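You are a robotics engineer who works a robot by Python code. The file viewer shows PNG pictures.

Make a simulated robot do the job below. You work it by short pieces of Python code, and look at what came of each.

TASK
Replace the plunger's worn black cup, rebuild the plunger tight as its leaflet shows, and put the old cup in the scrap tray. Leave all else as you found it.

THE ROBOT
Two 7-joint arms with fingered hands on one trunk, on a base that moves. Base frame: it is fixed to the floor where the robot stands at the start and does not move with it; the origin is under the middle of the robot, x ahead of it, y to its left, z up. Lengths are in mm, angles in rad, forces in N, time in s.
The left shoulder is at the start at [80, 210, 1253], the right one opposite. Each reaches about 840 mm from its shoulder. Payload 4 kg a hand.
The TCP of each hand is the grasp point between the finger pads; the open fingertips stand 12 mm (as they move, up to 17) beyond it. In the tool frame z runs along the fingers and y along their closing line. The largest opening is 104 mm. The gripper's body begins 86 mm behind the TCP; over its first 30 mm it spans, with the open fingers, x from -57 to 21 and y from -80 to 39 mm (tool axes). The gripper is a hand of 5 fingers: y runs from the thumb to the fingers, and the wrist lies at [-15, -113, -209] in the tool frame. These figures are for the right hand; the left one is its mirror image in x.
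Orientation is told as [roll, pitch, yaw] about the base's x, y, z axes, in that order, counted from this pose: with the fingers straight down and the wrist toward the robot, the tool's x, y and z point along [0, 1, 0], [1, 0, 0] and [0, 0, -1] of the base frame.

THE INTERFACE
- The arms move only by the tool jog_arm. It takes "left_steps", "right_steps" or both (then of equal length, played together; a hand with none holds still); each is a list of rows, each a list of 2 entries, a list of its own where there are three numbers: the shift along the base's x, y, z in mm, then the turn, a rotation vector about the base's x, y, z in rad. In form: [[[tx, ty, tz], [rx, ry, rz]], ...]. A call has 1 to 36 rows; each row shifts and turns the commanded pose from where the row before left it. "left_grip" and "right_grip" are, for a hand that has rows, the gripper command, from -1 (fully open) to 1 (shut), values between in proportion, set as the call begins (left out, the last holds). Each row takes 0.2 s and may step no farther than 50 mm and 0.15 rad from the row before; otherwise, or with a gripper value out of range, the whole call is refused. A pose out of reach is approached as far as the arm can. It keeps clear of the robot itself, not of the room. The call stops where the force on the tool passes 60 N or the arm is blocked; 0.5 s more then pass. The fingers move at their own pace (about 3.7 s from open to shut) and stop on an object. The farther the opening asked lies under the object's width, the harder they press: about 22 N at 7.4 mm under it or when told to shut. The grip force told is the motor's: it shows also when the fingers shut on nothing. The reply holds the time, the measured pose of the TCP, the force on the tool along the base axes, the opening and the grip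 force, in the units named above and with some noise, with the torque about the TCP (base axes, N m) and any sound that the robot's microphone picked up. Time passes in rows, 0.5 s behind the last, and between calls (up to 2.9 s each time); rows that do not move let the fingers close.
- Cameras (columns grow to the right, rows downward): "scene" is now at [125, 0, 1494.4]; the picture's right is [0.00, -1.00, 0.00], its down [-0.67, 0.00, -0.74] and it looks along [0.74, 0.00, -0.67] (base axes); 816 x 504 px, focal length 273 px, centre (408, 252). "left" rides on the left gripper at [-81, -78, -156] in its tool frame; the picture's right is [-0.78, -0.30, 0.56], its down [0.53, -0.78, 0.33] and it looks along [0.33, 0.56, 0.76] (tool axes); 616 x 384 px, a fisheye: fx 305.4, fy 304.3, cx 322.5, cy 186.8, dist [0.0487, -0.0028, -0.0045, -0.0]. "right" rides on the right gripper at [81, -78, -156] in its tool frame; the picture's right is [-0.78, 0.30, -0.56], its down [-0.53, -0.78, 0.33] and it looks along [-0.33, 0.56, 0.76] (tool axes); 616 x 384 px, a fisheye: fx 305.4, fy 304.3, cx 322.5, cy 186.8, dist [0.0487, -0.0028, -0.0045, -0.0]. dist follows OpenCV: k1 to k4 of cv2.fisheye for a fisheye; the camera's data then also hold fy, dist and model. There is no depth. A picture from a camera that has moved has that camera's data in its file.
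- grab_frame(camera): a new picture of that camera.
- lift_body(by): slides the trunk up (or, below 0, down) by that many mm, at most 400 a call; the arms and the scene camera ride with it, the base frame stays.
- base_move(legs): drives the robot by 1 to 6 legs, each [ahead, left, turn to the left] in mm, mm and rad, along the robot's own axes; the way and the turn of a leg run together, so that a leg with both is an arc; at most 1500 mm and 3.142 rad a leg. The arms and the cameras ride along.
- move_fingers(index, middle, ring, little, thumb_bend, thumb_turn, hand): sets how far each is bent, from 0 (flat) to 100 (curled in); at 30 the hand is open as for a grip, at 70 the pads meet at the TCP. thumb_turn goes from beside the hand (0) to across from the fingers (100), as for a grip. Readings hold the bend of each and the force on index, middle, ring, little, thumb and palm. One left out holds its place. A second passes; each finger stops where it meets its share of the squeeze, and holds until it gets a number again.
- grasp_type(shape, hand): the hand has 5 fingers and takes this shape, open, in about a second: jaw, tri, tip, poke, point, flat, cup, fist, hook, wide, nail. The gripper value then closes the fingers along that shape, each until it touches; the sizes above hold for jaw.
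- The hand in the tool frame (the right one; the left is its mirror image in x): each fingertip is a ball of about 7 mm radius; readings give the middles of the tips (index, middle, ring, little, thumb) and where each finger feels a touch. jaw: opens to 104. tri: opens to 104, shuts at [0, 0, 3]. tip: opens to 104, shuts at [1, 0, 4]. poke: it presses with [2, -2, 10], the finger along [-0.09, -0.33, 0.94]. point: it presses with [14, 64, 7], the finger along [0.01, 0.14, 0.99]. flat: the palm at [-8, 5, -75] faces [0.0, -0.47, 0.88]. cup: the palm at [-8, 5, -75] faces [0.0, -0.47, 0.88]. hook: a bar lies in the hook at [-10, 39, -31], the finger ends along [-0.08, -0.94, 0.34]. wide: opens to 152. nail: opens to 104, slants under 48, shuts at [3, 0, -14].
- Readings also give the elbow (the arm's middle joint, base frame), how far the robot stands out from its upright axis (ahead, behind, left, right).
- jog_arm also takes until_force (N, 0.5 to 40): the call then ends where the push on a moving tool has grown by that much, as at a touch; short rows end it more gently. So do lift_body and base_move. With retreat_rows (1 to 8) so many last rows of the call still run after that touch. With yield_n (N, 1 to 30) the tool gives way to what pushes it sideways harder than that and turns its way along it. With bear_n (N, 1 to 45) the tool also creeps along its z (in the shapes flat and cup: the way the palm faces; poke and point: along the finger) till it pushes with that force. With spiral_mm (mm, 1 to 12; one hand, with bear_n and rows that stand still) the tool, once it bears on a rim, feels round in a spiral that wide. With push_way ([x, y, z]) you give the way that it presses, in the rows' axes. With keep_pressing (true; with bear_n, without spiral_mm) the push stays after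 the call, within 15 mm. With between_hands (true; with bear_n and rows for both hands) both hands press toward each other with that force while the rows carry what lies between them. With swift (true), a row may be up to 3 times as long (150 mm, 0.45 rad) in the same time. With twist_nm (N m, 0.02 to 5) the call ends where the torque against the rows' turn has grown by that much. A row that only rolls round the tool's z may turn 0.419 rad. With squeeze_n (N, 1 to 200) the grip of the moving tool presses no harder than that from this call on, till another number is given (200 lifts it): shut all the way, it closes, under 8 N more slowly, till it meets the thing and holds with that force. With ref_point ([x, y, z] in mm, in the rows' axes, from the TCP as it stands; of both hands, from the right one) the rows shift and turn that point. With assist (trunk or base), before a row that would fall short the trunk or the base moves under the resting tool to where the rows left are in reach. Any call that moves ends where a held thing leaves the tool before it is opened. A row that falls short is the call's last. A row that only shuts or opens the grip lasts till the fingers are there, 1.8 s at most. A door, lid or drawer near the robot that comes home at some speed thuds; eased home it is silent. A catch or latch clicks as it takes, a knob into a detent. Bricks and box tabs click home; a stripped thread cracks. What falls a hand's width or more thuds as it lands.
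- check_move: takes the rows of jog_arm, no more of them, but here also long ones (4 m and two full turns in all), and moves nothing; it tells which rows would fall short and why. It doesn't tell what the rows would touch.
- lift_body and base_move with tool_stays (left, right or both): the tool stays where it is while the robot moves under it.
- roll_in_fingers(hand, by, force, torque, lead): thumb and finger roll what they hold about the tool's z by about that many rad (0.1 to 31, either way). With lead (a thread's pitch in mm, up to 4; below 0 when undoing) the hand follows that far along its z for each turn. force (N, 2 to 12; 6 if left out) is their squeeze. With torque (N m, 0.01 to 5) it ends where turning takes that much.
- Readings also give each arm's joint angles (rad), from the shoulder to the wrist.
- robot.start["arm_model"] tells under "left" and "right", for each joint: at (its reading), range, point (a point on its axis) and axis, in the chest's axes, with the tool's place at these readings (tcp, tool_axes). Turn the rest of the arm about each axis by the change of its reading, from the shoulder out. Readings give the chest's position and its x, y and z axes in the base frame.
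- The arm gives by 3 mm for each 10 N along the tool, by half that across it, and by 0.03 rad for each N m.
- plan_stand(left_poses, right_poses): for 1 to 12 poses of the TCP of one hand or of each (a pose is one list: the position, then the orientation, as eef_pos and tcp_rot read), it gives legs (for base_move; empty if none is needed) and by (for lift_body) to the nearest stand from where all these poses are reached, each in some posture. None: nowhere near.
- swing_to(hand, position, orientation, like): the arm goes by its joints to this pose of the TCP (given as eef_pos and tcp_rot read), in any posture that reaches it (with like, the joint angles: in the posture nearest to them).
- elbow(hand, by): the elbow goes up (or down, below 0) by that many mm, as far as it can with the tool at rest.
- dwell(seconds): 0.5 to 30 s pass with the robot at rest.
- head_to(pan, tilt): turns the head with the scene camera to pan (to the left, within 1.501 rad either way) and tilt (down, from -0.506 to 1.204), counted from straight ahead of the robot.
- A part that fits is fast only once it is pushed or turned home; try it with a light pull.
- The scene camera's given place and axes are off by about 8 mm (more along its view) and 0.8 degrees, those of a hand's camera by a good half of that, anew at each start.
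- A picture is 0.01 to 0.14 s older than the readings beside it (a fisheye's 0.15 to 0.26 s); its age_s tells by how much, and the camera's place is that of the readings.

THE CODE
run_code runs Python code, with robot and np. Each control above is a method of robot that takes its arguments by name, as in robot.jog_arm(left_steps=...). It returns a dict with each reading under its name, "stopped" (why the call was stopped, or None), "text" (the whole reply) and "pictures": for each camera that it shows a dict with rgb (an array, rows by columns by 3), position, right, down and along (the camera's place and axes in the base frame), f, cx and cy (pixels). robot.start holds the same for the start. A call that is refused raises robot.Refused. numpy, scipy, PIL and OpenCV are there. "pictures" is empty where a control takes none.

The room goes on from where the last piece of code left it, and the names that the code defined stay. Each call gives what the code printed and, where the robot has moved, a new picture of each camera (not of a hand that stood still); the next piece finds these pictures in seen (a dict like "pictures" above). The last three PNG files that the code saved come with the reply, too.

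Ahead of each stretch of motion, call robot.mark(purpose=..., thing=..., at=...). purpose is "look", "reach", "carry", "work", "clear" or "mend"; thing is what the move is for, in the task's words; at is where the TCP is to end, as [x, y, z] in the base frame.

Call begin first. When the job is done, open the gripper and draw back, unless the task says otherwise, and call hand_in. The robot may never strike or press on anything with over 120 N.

Request:
begin()

```text
The code runs in /workdir/runs/start0.
time_s: 0.0
left_eef_pos: [444.2, 179.7, 1042.1]
left_tcp_rot: [0.001, 0.001, -0.001]
left_contact_force: [-0.5, 0.3, 0.5]
left_torque: [0.01, 0.0, -0.01]
left_grip_width: 103.8
left_finger_force: 0.0
left_shape: jaw
left_bend: [30.0, 30.0, 30.0, 30.0, 30.0, 97.0]
left_finger forces: [0.0, 0.0, 0.0, 0.1, 0.1, 0.1]
left_fingertips: [[-5.6, 57.8, 3.5], [10.8, 59.0, 4.1], [28.1, 60.3, 0.0], [42.6, 57.3, -18.5], [-0.9, -59.2, 2.4]]
left_joint angles: [-0.051, 0.494, -0.016, 2.155, -0.035, -2.004, 0.04]
left_elbow: [208.1, 204.3, 979.1]
right_eef_pos: [458.1, -176.0, 1031.8]
right_tcp_rot: [0.0, 0.003, 0.001]
right_contact_force: [0.1, -0.1, -0.1]
right_torque: [0.0, 0.02, 0.02]
right_grip_width: 103.8
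right_finger_force: 0.0
right_shape: jaw
right_bend: [30.0, 30.0, 30.0, 30.0, 30.0, 97.0]
right_finger forces: [0.0, 0.0, 0.0, 0.1, 0.1, 0.1]
right_fingertips: [[5.9, 58.2, 3.1], [-11.1, 58.7, 4.4], [-28.6, 59.6, 0.1], [-43.0, 57.0, -19.7], [0.1, -58.9, 2.4]]
right_joint angles: [-0.009, 0.475, -0.073, 2.103, -0.019, -1.932, 0.073]
right_elbow: [198.7, -210.8, 975.4]
trunk travel left (down, up): [-628.0, 212.0]
robot x, y, heading: [-1.0, 0.3, -0.001]
stands out: [534.0, 270.0, 278.0, 275.0]
chest position: [2.1, -0.4, 1253.3]
chest axes: [[1.0, 0.0, -0.0022], [0.0, 1.0, 0.0], [0.0022, 0.0, 1.0]]
head pan, tilt: [0.0, 0.728]
at 0 s; pictures: scene, right, left
```

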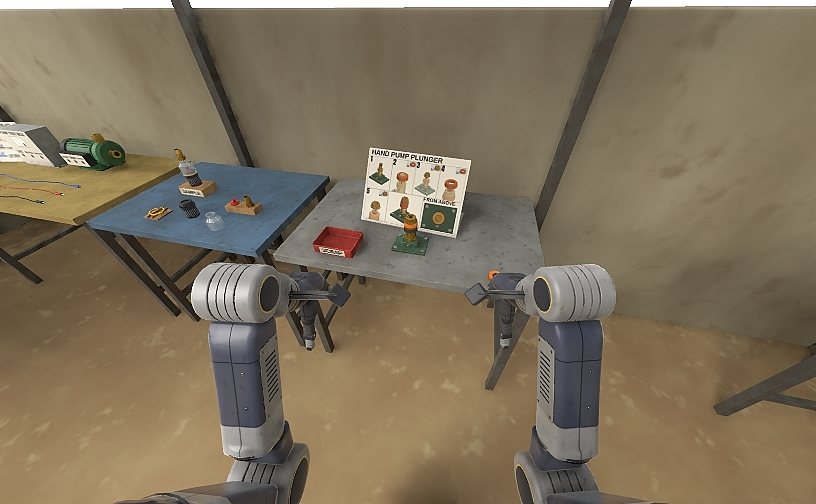

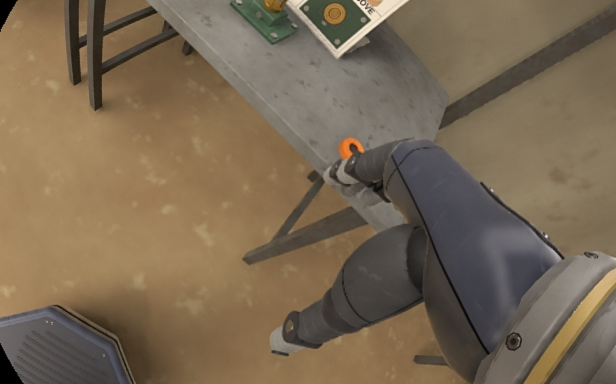

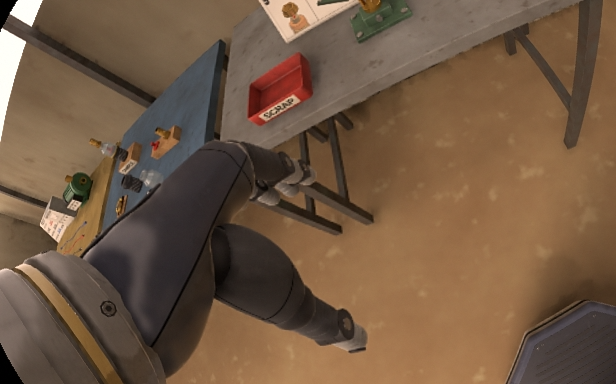

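```python
from PIL import Image
import cv2
print(robot.start.keys())
P=robot.start['pictures']
for k,v in P.items():
    print(k,{a:b for a,b in v.items() if a!='rgb'})
def crop(p,box,s,name):
    im=Image.fromarray(p['rgb'] if isinstance(p,dict) else p).crop(box)
    im=im.resize((int(im.width*s),int(im.height*s)),Image.BICUBIC); im.save(name)
crop(P['scene'],(300,135,520,295),6,'a.png')
crop(P['right'],(210,0,430,180),5,'b.png')
print(robot.start['arm_model'])
```

```text
dict_keys(['stopped', 'text', 'time_s', 'left_eef_pos', 'left_tcp_rot', 'left_contact_force', 'left_torque', 'left_grip_width', 'left_finger_force', 'left_shape', 'left_bend', 'left_finger forces', 'left_fingertips', 'left_joint angles', 'left_elbow', 'right_eef_pos', 'right_tcp_rot', 'right_contact_force', 'right_torque', 'right_grip_width', 'right_finger_force', 'right_shape', 'right_bend', 'right_finger forces', 'right_fingertips', 'right_joint angles', 'right_elbow', 'trunk travel left (down, up)', 'robot x, y, heading', 'stands out', 'chest position', 'chest axes', 'head pan, tilt', 'pictures', 'arm_model'])
scene {'position': array([ 125. ,    0. , 1494.4]), 'right': array([ 0., -1.,  0.]), 'down': array([-0.6674,  0.    , -0.7447]), 'along': array([ 0.7447,  0.    , -0.6674]), 'f': 272.9, 'cx': 408.0, 'cy': 252.0, 'age_s': 0.035}
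right {'position': array([ 380.7,  -93.8, 1185.9]), 'right': array([ 0.2957, -0.7757,  0.5576]), 'down': array([-0.7769, -0.5348, -0.3321]), 'along': array([ 0.5558, -0.3349, -0.7608]), 'f': 305.4, 'cx': 322.5, 'cy': 186.8, 'fy': 304.3, 'dist': array([ 0.0487, -0.0028, -0.0045, -0.    ]), 'model': 'fisheye', 'age_s': 0.172}
left {'position': array([ 367.3,   98.2, 1197.7]), 'right': array([-0.296 , -0.7761, -0.5568]), 'down': array([-0.7766,  0.535 , -0.3328]), 'along': array([ 0.5562,  0.3339, -0.761 ]), 'f': 305.4, 'cx': 322.5, 'cy': 186.8, 'fy': 304.3, 'dist': array([ 0.0487, -0.0028, -0.0045, -0.    ]), 'model': 'fisheye', 'age_s': 0.248}
{'left': {'at': [-0.04992, 0.4948, -0.01571, 2.15496, -0.0356, -2.00364, 0.04032], 'range': [[-1.8675, 1.8675], [-1.15192, 2.16421], [-2.56563, 2.56563], [0.03491, 2.56563], [-2.86234, 2.86234], [-2.00713, 2.00713], [-3.00197, 3.00197]], 'point': [[77.0, 210.0, 70.3], [77.2, 210.0, 0.3], [120.0, 207.9, -78.8], [202.5, 204.1, -273.0], [229.9, 201.6, -178.9], [325.6, 194.2, 1.2], [367.9, 194.2, -54.6]], 'axis': [[-0.0022, 0.0, 1.0], [-0.0499, -0.9988, -0.0001], [-0.4762, 0.0237, 0.879], [-0.0636, -0.9979, -0.0076], [-0.469, 0.0366, -0.8825], [-0.0321, -0.9992, -0.0243], [-0.6046, 0.0, 0.7966]], 'slides': [False, False, False, False, False, False, False], 'tcp': [439.8, 179.2, -207.7], 'tool_axes': [[0.0, 1.0, 0.0], [1.0, 0.0, 0.0034], [0.0034, 0.0, -1.0]]}, 'right': {'at': [-0.00873, 0.4749, -0.07313, 2.10347, -0.01885, -1.93208, 0.07243], 'range': [[-1.8675, 1.8675], [-1.15192, 2.16421], [-2.56563, 2.56563], [0.03491, 2.56563], [-2.86234, 2.86234], [-2.00713, 2.00713], [-3.00197, 3.00197]], 'point': [[77.0, -210.0, 70.3], [77.2, -210.0, 0.3], [118.5, -209.6, -79.7], [197.3, -210.4, -275.4], [231.2, -204.8, -183.5], [339.2, -191.0, -11.0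], [381.5, -191.0, -66.8]], 'axis': [[0.0022, 0.0, -1.0], [0.0088, -1.0, 0.0], [0.4592, 0.004, -0.8883], [0.0738, -0.9967, 0.0336], [0.5294, 0.0677, 0.8456], [0.0578, -0.9974, 0.0437], [0.6046, 0.0002, -0.7965]], 'slides': [False, False, False, False, False, False, False], 'tcp': [453.4, -176.0, -219.9], 'tool_axes': [[-0.0001, 1.0, 0.0001], [1.0, 0.0001, 0.0035], [0.0035, 0.0001, -1.0]]}}
at 0 s; pictures: a.png, b.png
```

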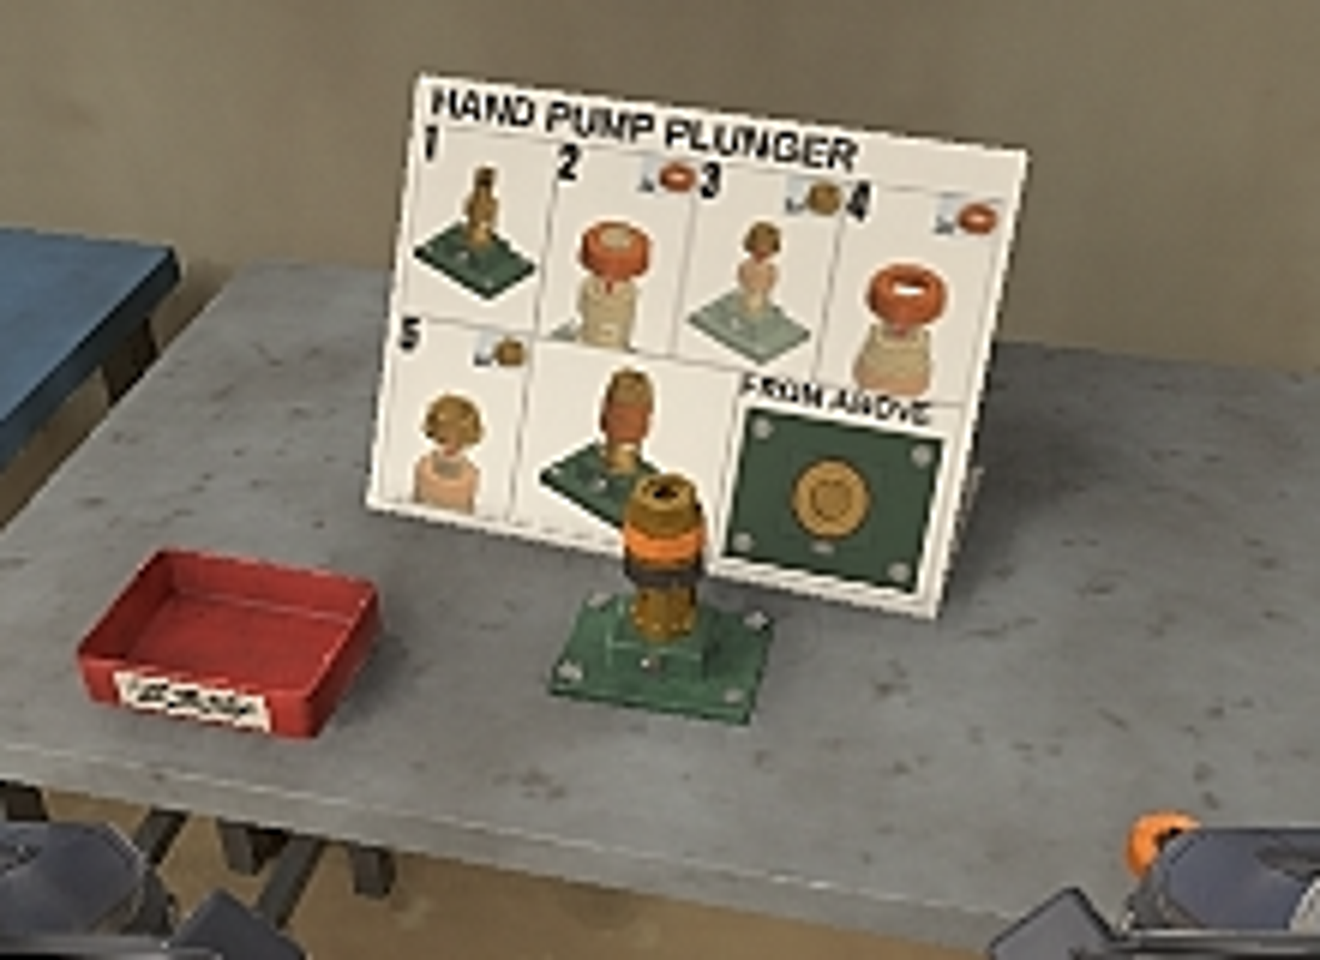

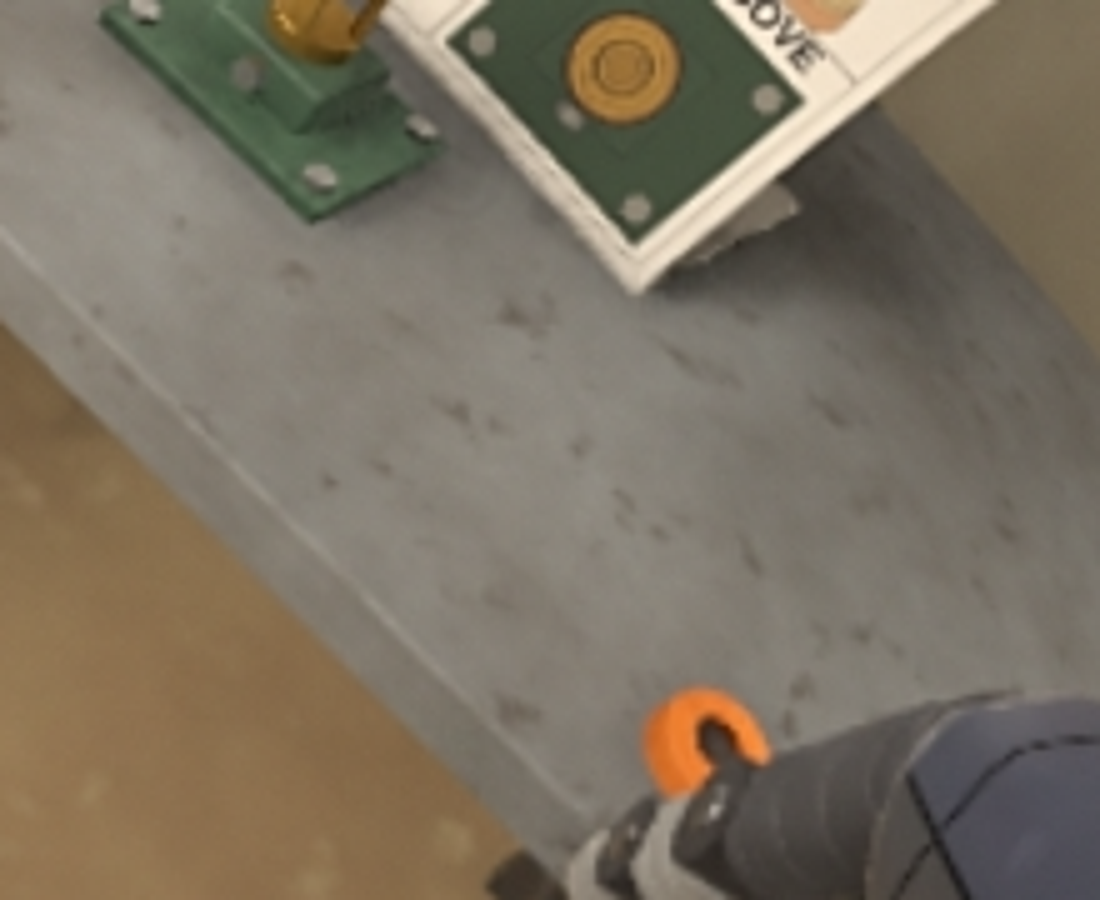

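```python
def ray(p,u,v):
    if p.get('model')=='fisheye':
        K=np.array([[p['f'],0,p['cx']],[0,p['fy'],p['cy']],[0,0,1.]])
        x,y=(u-p['cx'])/p['f'],(v-p['cy'])/p['fy']
        td=np.hypot(x,y); th=td; k=p['dist']
        for i in range(20):
            th=td/(1+k[0]*th**2+k[1]*th**4+k[2]*th**6+k[3]*th**8)
        d=np.array([x/td*np.sin(th),y/td*np.sin(th),np.cos(th)]) if td>1e-9 else np.array([0,0,1.])
    else:
        d=np.array([(u-p['cx'])/p['f'],(v-p['cy'])/p['f'],1.])
    w=d[0]*np.array(p['right'])+d[1]*np.array(p['down'])+d[2]*np.array(p['along'])
    return np.array(p['position'],float),w/np.linalg.norm(w)
def proj(p,X):
    X=np.atleast_2d(np.array(X,float))-np.array(p['position'])
    x,y,z=X@p['right'],X@p['down'],X@p['along']
    if p.get('model')=='fisheye':
        r=np.hypot(x,y); th=np.arctan2(r,z); k=p['dist']
        td=th*(1+k[0]*th**2+k[1]*th**4+k[2]*th**6+k[3]*th**8)
        return np.stack([p['cx']+p['f']*td*x/r,p['cy']+p['fy']*td*y/r],1)
    return np.stack([p['cx']+p['f']*x/z,p['cy']+p['f']*y/z],1)
def tri(*obs):
    A=np.zeros((3,3));b=np.zeros(3);R=[ray(*o) for o in obs]
    for o,d in R:
        M=np.eye(3)-np.outer(d,d);A+=M;b+=M@o
    X=np.linalg.solve(A,b)
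    return X.round(1),[round(float(np.linalg.norm(np.cross(X-o,d))),1) for o,d in R]
def onz(p,u,v,z):
    o,d=ray(p,u,v); return (o+d*(z-o[2])/d[2]).round(1)
S,Rr,L=P['scene'],P['right'],P['left']
print('plate FR',tri((S,300+748/6,135+722/6),(Rr,210+312/5,220/5)))
print('plate FL',tri((S,300+549/6,135+692/6),(Rr,210+102/5,22/5),(L,358,42)))
print('leaf BR',tri((S,300+937/6,135+617/6),(Rr,210+637/5,292/5)))
print('leaf BL',tri((S,300+366/6,135+505/6),(L,287,42)))
print('cup',tri((S,300+1168/6,135+838/6),(Rr,210+712/5,737/5)))
crop(L,(220,0,440,140),5,'a.png')
```

```text
plate FR (array([842.9, -58.1, 832.1]), [2.7, 2.7])
plate FL (array([922.6,  70.7, 791.5]), [6.9, 2.7, 7.1])
leaf BR (array([ 955.4, -183.8,  822. ]), [4.8, 4.8])
leaf BL (array([1114.6,  211.8,  802.8]), [5.4, 5.4])
cup (array([ 853.5, -332.5,  726.6]), [3.2, 3.2])
at 0 s; pictures: a.png
```

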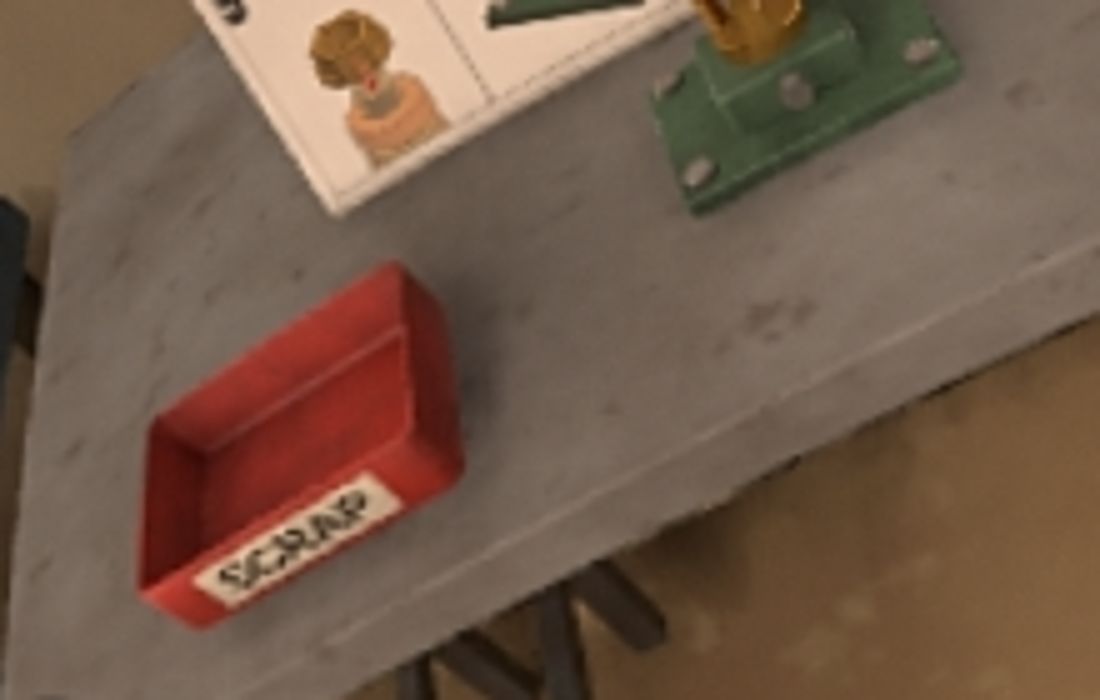

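```python
print('FL',tri((Rr,210+102/5,22/5),(L,220+695/5,215/5)))
print('FR',tri((Rr,210+312/5,220/5),(L,220+962/5,72/5)))
for z in (780,800):
  print(z)
  for n,(u,v) in dict(tFL=(274,254),tmid=(440,283),tBR=(532,199),tBL=(339,179),tR=(544,265),plFR=(424.7,255.3),plFL=(391.5,250.3),plBR=(429.5,238),trayFL=(315,252),trayFR=(352,258),leafBL=(361,219),leafBR=(456,238),cup=(494,276)).items():
    print(n,onz(S,u,v,z))
```

```text
FL (array([932.6,  75.1, 783.9]), [2.1, 2.1])
FR (array([899.8, -52. , 787.5]), [1.7, 1.7])
780
tFL [910.5 521.3 780. ]
tmid [ 760.4 -111.4  780. ]
tBR [1319.8 -620.9  780. ]
tBL [1533.7  385.8  780. ]
tR [ 849.6 -506.5  780. ]
plFR [903.  -64.6 780. ]
plFL [932.2  65.2 780. ]
plBR [1009.4  -89.5  780. ]
trayFL [922.1 364.8 780. ]
trayFR [887.7 214.4 780. ]
leafBL [1146.3  213.1  780. ]
leafBR [1009.4 -199.7  780. ]
cup [ 793.7 -307.2  780. ]
800
tFL [888.5 506.7 800. ]
tmid [ 742.7 -108.3  800. ]
tBR [1286.4 -603.6  800. ]
tBL [1494.3  375.   800. ]
tR [ 829.3 -492.3  800. ]
plFR [881.2 -62.8 800. ]
plFL [909.6  63.3 800. ]
plBR [984.7 -86.9 800. ]
trayFL [899.8 354.6 800. ]
trayFR [866.4 208.4 800. ]
leafBL [1117.7  207.1  800. ]
leafBR [ 984.7 -194.1  800. ]
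cup [ 775.  -298.6  800. ]
at 0 s; pictures: none, as the robot has not moved
```

```python
def show(r,hands=('left','right')):
    print('t',r.get('time_s'),'stopped:',r.get('stopped'))
    for h in hands:
        print(h,*[f"{k}={r.get(h+'_'+k)}" for k in ('eef_pos','tcp_rot','contact_force','torque','grip_width','finger_force','finger forces','joint angles')],sep='\n  ')
robot.mark(purpose='reach',thing='plunger',at=[864,-169,1032])
r=robot.base_move(legs=[[444,161,-0.233]])
print(r['text'])
```

```text
time_s: 3.5
left_eef_pos: [931.0, 169.2, 1043.1]
left_tcp_rot: [-0.002, 0.004, -0.24]
left_contact_force: [-0.4, 0.4, 0.1]
left_torque: [0.03, -0.01, -0.01]
left_grip_width: 103.8
left_finger_force: 0.0
left_shape: jaw
left_bend: [30.0, 30.0, 30.0, 30.0, 30.0, 97.0]
left_finger forces: [0.0, 0.0, 0.0, 0.0, 0.0, 0.0]
left_fingertips: [[-5.6, 57.8, 3.5], [10.8, 59.0, 4.1], [28.1, 60.3, 0.0], [42.6, 57.3, -18.5], [-0.9, -59.2, 2.4]]
left_joint angles: [-0.049, 0.496, -0.016, 2.152, -0.035, -2.004, 0.04]
left_elbow: [703.3, 250.2, 982.1]
right_eef_pos: [860.7, -179.2, 1030.8]
right_tcp_rot: [-0.001, 0.006, -0.239]
right_contact_force: [0.0, 0.1, -1.3]
right_torque: [0.01, -0.03, 0.01]
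right_grip_width: 103.8
right_finger_force: 0.0
right_shape: jaw
right_bend: [30.0, 30.0, 30.0, 30.0, 30.0, 97.0]
right_finger forces: [0.1, 0.1, 0.0, 0.1, 0.1, 0.0]
right_fingertips: [[5.9, 58.2, 3.1], [-11.1, 58.7, 4.4], [-28.6, 59.6, 0.1], [-43.0, 57.0, -19.7], [0.1, -58.9, 2.4]]
right_joint angles: [-0.009, 0.476, -0.073, 2.101, -0.019, -1.932, 0.073]
right_elbow: [601.5, -153.2, 978.0]
trunk travel left (down, up): [-628.0, 212.0]
robot x, y, heading: [457.7, 98.7, -0.239]
stands out: [535.0, 270.0, 278.0, 275.0]
chest position: [461.1, 100.7, 1252.0]
chest axes: [[0.9716, -0.2368, -0.0029], [0.2368, 0.9716, -0.0001], [0.0028, -0.0005, 1.0]]
head pan, tilt: [0.0, 0.728]
at 4 s; pictures: scene, right, left
```

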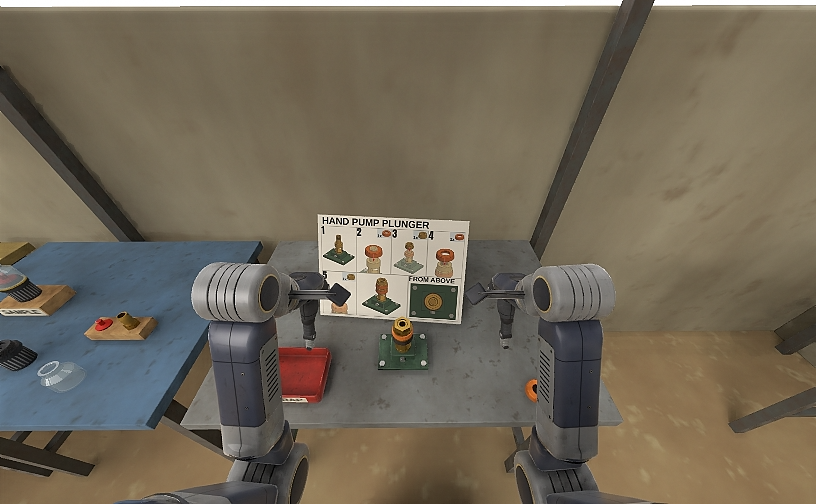

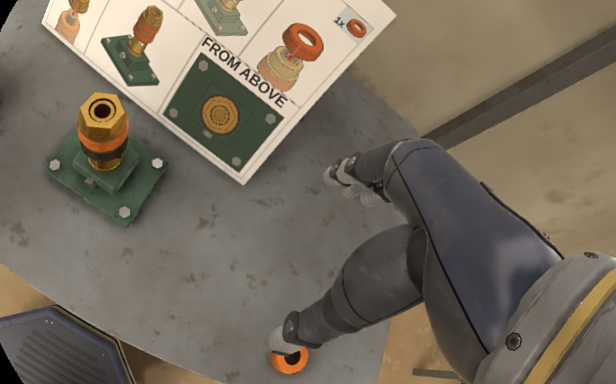

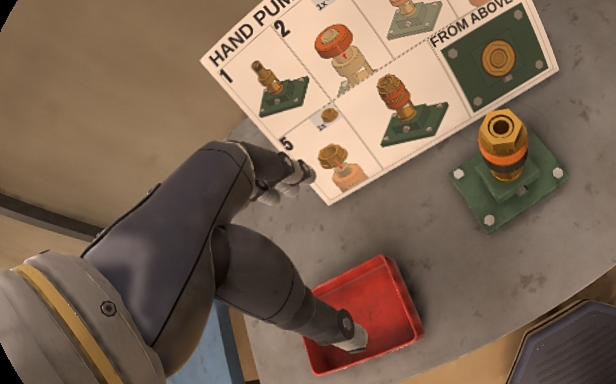

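```python
def grab(cam,n=1):
    ps=[robot.grab_frame(camera=cam)['pictures'][cam] for i in range(n)]
    p=dict(ps[-1]); p['rgb']=np.mean([q['rgb'].astype(float) for q in ps],0).round().astype(np.uint8)
    for k in ('position','right','down','along'): p[k]=np.mean([q[k] for q in ps],0)
    return p
def view(p,X,half,size=900,name=None,up=(0,0,1)):
    # virtual upright pinhole view of point X, half = half-width in mm at X
    o=np.array(p['position']);a=np.array(X,float)-o;D=np.linalg.norm(a);a/=D
    rt=np.cross(a,up);rt/=np.linalg.norm(rt);dn=np.cross(a,rt)
    f=size/2*D/half
    uu,vv=np.meshgrid(np.arange(size)+.5,np.arange(size)+.5)
    W=o+a+((uu.ravel()-size/2)/f)[:,None]*rt+((vv.ravel()-size/2)/f)[:,None]*dn
    m=(proj(p,W)-0.5).reshape(size,size,2).astype(np.float32)
    im=cv2.remap(p['rgb'],m[...,0],m[...,1],cv2.INTER_LANCZOS4)
    if name: Image.fromarray(im).save(name)
    return dict(rgb=im,position=o,right=rt,down=dn,along=a,f=f,cx=size/2,cy=size/2)
S1,R1,L1=grab('scene',4),grab('right',4),grab('left',4)
print(tri((R1,102,109),(L1,503,125)),tri((R1,102,109),(L1,503,125),(S1,402,324)))
o,d=ray(L1,340,55); v=view(L1,o+d*400,90,1000,'a.png')
o,d=ray(R1,305,55); v=view(R1,o+d*400,90,1000,'b.png')
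crop(S1,(310,205,480,380),7,'c.png')
```

```text
(array([949.7,   2.3, 929. ]), [1.5, 1.5]) (array([9.484e+02, 4.000e-01, 9.275e+02]), [2.3, 3.4, 4.8])
at 4 s; pictures: a.png, b.png, c.png
```

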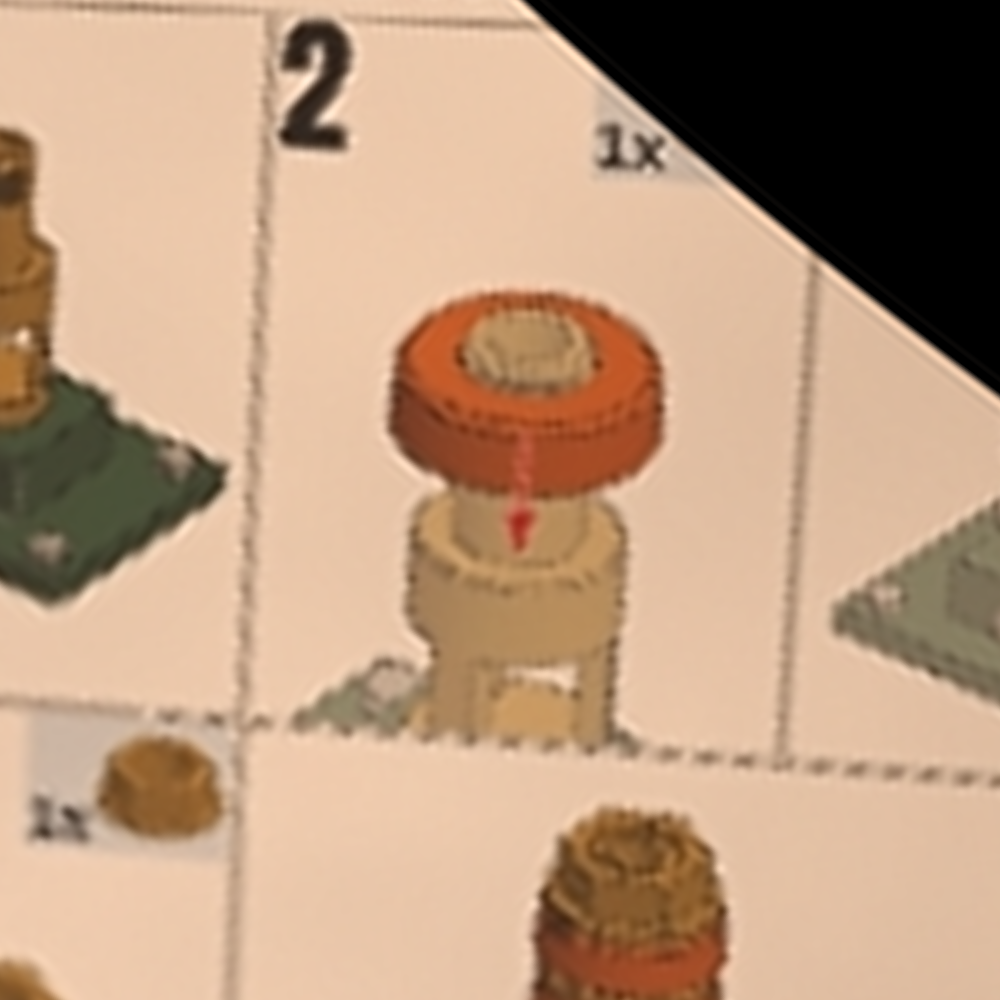

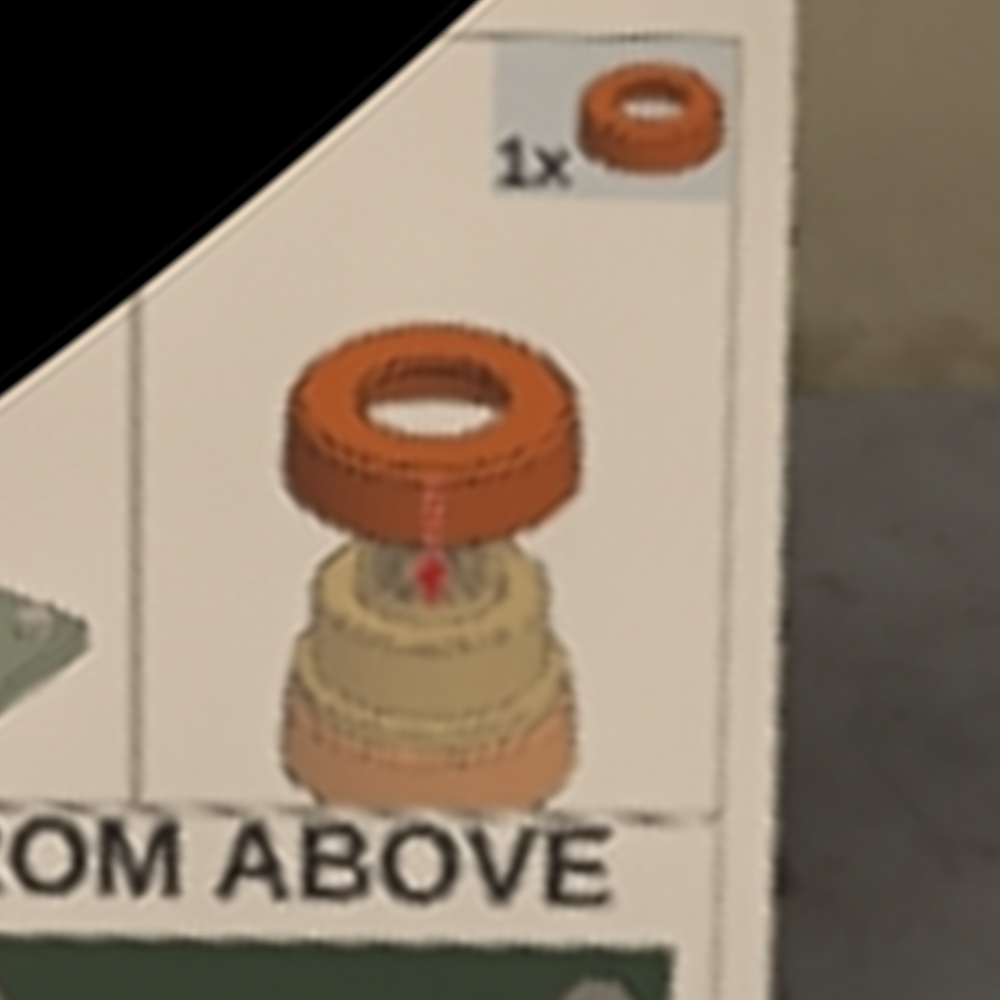

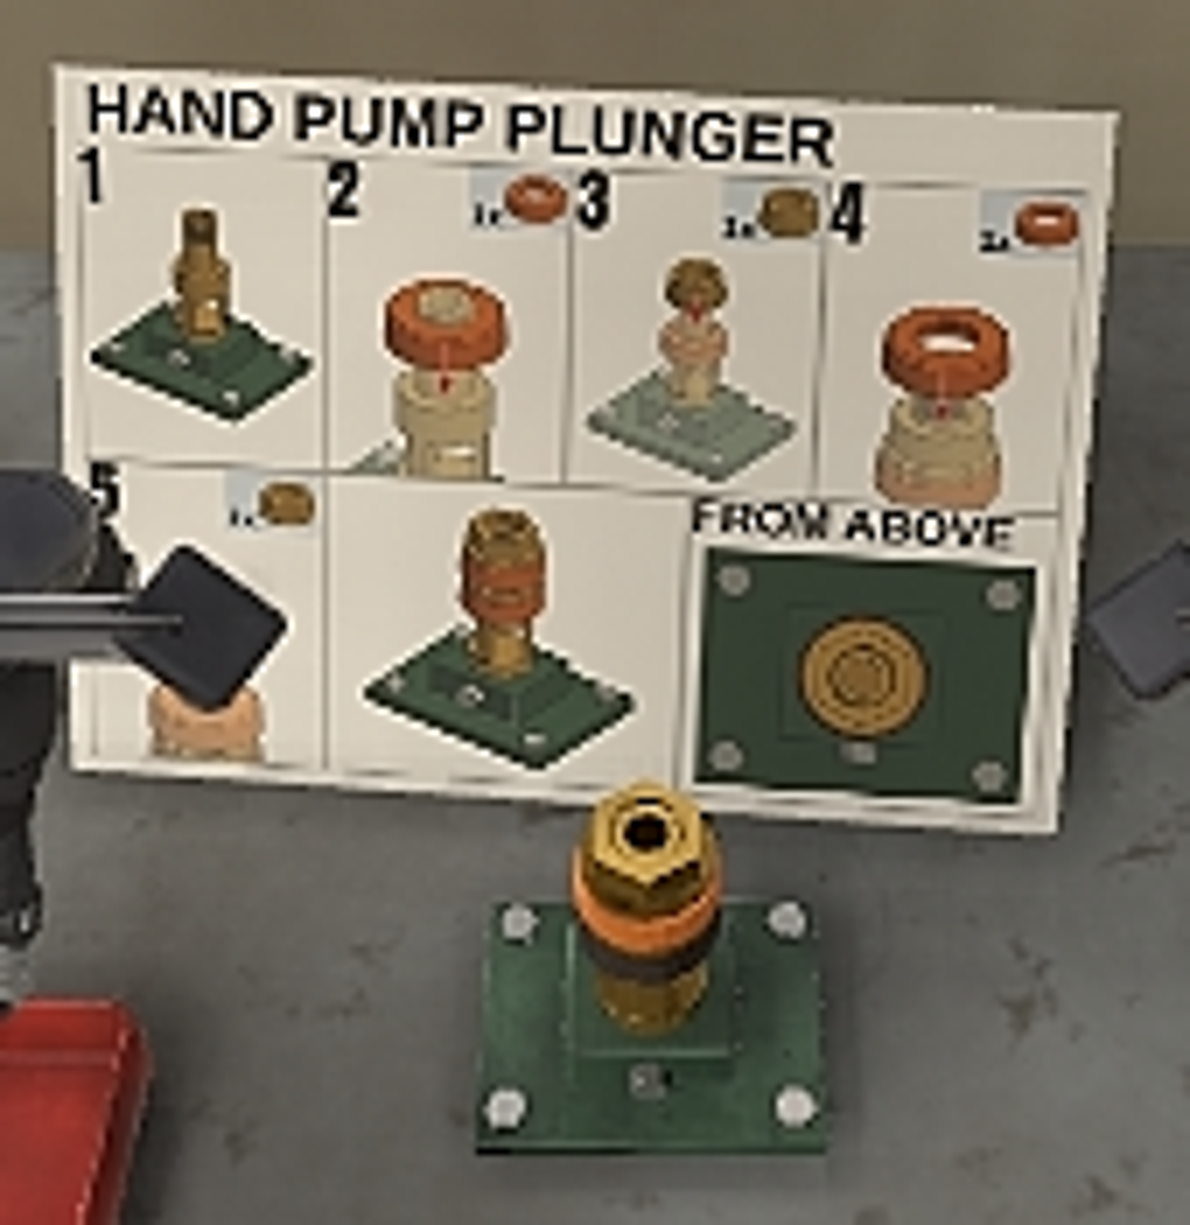

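```python
vR=view(R1,[949,1,880],90,1000,'a.png'); vL=view(L1,[949,1,880],90,1000,'b.png')
ims=[]
o,d=ray(R1,289,357); ims.append(view(R1,o+d*400,50,600)['rgb'])
o,d=ray(L1,338,160); ims.append(view(L1,o+d*400,70,600)['rgb'])
o,d=ray(L1,400,105); ims.append(view(L1,o+d*400,60,600)['rgb'])
o,d=ray(L1,275,88); ims.append(view(L1,o+d*400,50,600)['rgb'])
Image.fromarray(np.vstack([np.hstack(ims[:2]),np.hstack(ims[2:])])).save('c.png')
```

```text
at 4 s; pictures: a.png, b.png, c.png
```

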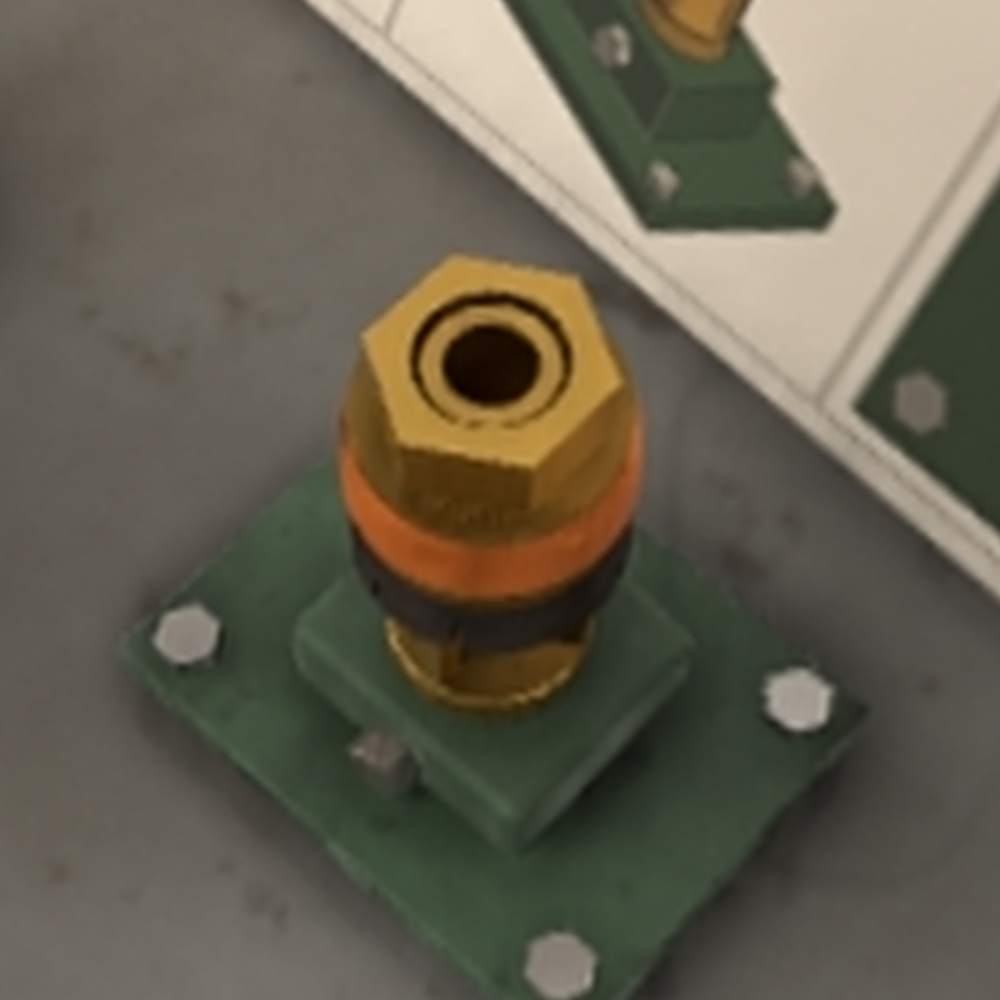

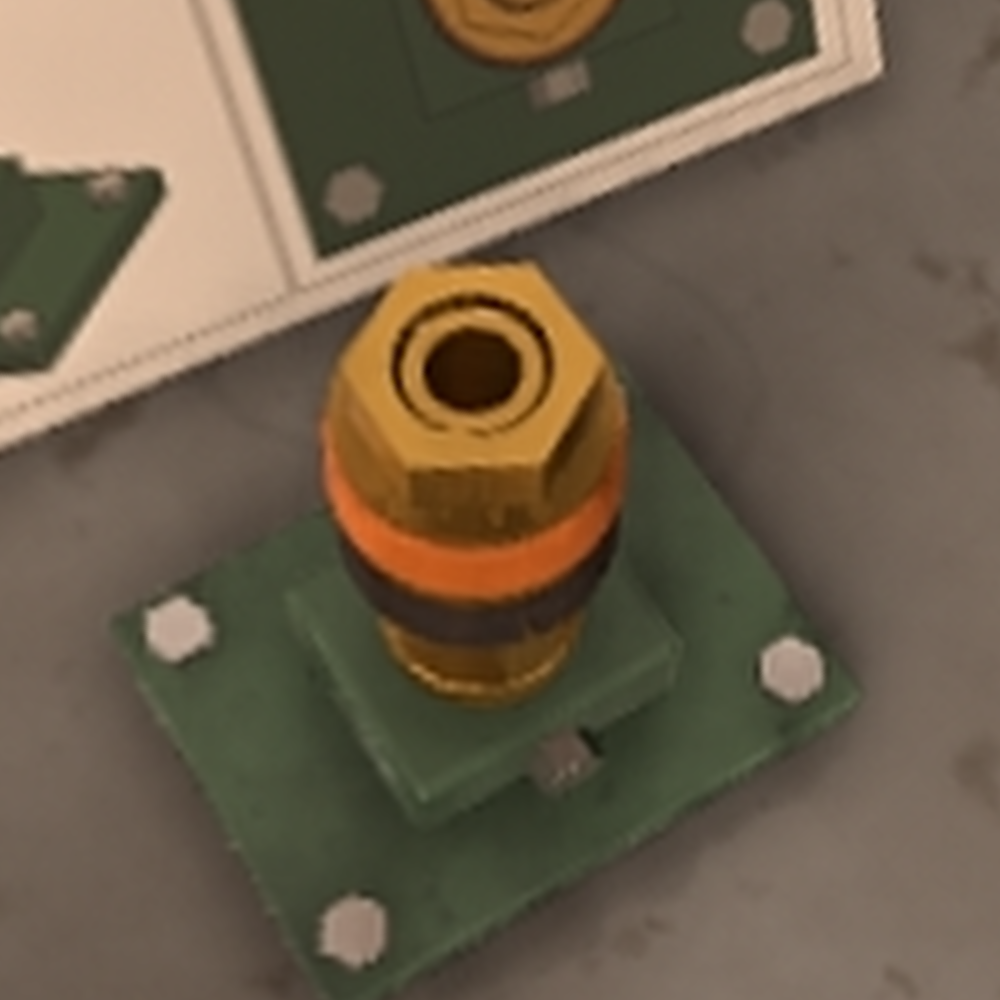

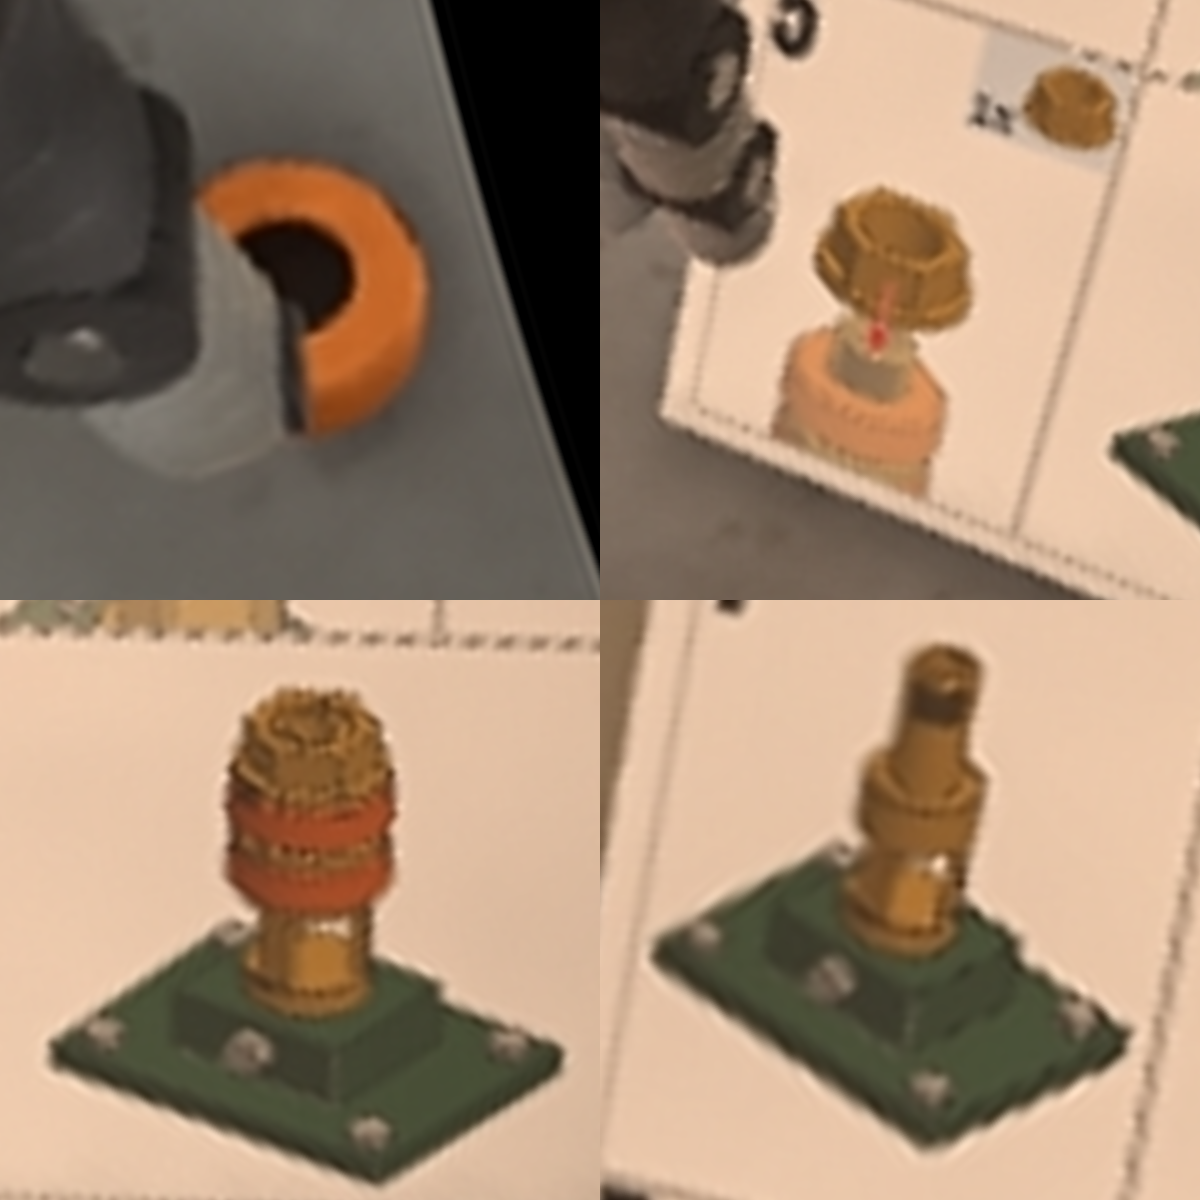

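```python
from scipy.spatial.transform import Rotation as Rot
from scipy.optimize import least_squares
np.set_printoptions(suppress=True,precision=3,linewidth=150)
H0=-0.239; O0=np.array([457.7,98.7,0]); RH=Rot.from_euler('z',H0).as_matrix()
def loc(X): return (RH.T@(np.array(X,float)-O0)).round(1)
def wor(x): return RH@np.array(x,float)+O0
pairs=dict(top=((492,362),(473,365)),bFL=((188,634),(352,931)),bFR=((560,965),(792,668)),
 h1=((364,338),(411,471)),h2=((398,446),(542,464)),h3=((532,467),(606,360)),h4=((622,382),(537,265)),h5=((580,276),(410,267)),h6=((454,255),(342,367)),blkFL=((296,634),(422,797)),blkFR=((513,820),(678,647)))
for n,(a,b) in pairs.items():
    X,e=tri((vR,*a),(vL,*b)); print(n,X,loc(X),e)
print('leafBR',loc(tri((R1,243,185),(L1,558,71))[0]))
for z in (780,790):
  print('leaf BL',loc(onz(L1,329,206,z)),'cup',loc(onz(R1,289.5,357,z+15)), 'edge',loc(onz(S1,400,423,z)))
print('leaf TL',tri((S1,317.7,214.3),(L1,200,60)),loc(tri((S1,317.7,214.3),(L1,200,60))[0]))
print(loc(r['left_eef_pos']),loc(r['right_eef_pos']))
```

```text
top [951.9   2.8 923.7] [502.9  23.8 923.7] [2.0, 2.0]
bFL [925.4  64.2 802.8] [462.6  77.2 802.8] [2.1, 2.1]
bFR [901.1 -41.1 804.1] [463.9 -30.9 804.1] [2.0, 2.0]
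h1 [945.2  22.9 924.2] [491.6  41.8 924.2] [1.7, 1.7]
h2 [931.1   7.7 924.4] [481.5  23.7 924.4] [2.3, 2.3]
h3 [937.3 -12.6 925.1] [492.3   5.4 925.1] [1.9, 1.9]
h4 [957.9 -17.4 924.8] [513.5   5.6 924.8] [1.8, 1.8]
h5 [972.1  -2.1 925.4] [523.6  23.8 925.4] [1.6, 1.6]
h6 [966.2  18.3 924.7] [513.1  42.3 924.7] [1.7, 1.7]
blkFL [931.4  38.2 819.9] [474.6  53.4 819.9] [2.3, 2.3]
blkFR [917.6 -21.1 821.4] [475.2  -7.5 821.4] [2.1, 2.1]
leafBR [ 591.1 -145.4  789.1]
leaf BL [628.4 285.2 780. ] cup [ 394.4 -306.9  795. ] edge [329.5  20.7 780. ]
leaf BL [622.1 280.8 790. ] cup [ 394.  -301.3  805. ] edge [326.6  20.4 790. ]
leaf TL (array([1262.6,  170.5, 1060.1]), [4.4, 4.4]) [ 765.   260.3 1060.1]
[ 443.2  180.5 1043.1] [ 457.3 -174.6 1030.8]
at 4 s; pictures: none, as the robot has not moved
```

```python
AX=np.array([951.8,2.8])
def front_z(p,u,v,rad,ax=None):
    ax=AX if ax is None else ax
    o,d=ray(p,u,v); oo=o[:2]-ax; a=d[:2]@d[:2]; b=2*oo@d[:2]; c=oo@oo-rad**2
    t=(-b-np.sqrt(b*b-4*a*c))/2/a; return round(o[2]+t*d[2],1)
def side_r(p,u,v,ax=None):
    ax=AX if ax is None else ax
    o,d=ray(p,u,v); t=(ax-o[:2])@d[:2]/(d[:2]@d[:2]); X=o+t*d; return round(np.linalg.norm(X[:2]-ax),1),round(X[2],1)
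print('cup r',side_r(vR,338,440),side_r(vR,644,440),side_r(vL,322,445),side_r(vL,628,445))
print('nut hole',side_r(vR,411,362),side_r(vR,573,362),'stem',side_r(vR,421,366),side_r(vR,563,366))
for n,v,rad in (('hex bottom',508,18.2),('flange bottom/cup top',545,24),('cup2 bottom',597,25),('spacer',607,24),('cup1 bottom',650,25)):
    print(n,front_z(vR,490,v,rad))
R0=np.array([[0,1,0],[1,0,0],[0,0,-1.]]).T
def Rof(rpy): return Rot.from_euler('xyz',rpy).as_matrix()@R0
cur=np.array(r['right_eef_pos']); tgt=np.array([*AX,926])
rows=[[list(tgt-cur),[0,0,np.radians(-30)]]]+[[[0,0,0],[0,0,np.radians(15)]]]*14
print(robot.check_move(right_steps=rows)['text'])
rows=[[list(tgt-cur),[0,0,np.radians(-30)]]]+[[[0,0,0],[0,0,np.radians(-15)]]]*5
print(robot.check_move(right_steps=rows)['text'])
```

```text
cup r (np.float64(27.6), np.float64(903.5)) (np.float64(24.9), np.float64(902.0)) (np.float64(26.7), np.float64(909.8)) (np.float64(24.9), np.float64(906.6))
nut hole (np.float64(14.2), np.float64(922.8)) (np.float64(12.0), np.float64(922.2)) stem (np.float64(12.6), np.float64(921.2)) (np.float64(10.4), np.float64(920.6))
hex bottom 904.6
flange bottom/cup top 902.5
cup2 bottom 884.8
spacer 878.6
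cup1 bottom 862.4
every row is in reach
right fingertips at the last pose, as now bent (base frame): [[893.0, 12.0, 924.0], [896.0, 29.0, 923.0], [900.0, 45.0, 927.0], [905.0, 59.0, 946.0], [1008.0, -10.0, 925.0]]
right hand would fall short: row 4, 5, 6 (row 4: the arm would meet the other arm; short by 0.0 mm and 0.14 rad; another posture of the arm reaches the last pose; with assist the robot looks for a place from which the rows are in reach)
right fingertips at the last pose, as now bent (base frame): [[928.0, -50.0, 924.0], [912.0, -42.0, 923.0], [897.0, -34.0, 927.0], [885.0, -25.0, 946.0], [979.0, 56.0, 925.0]]
at 4 s; pictures: scene
```

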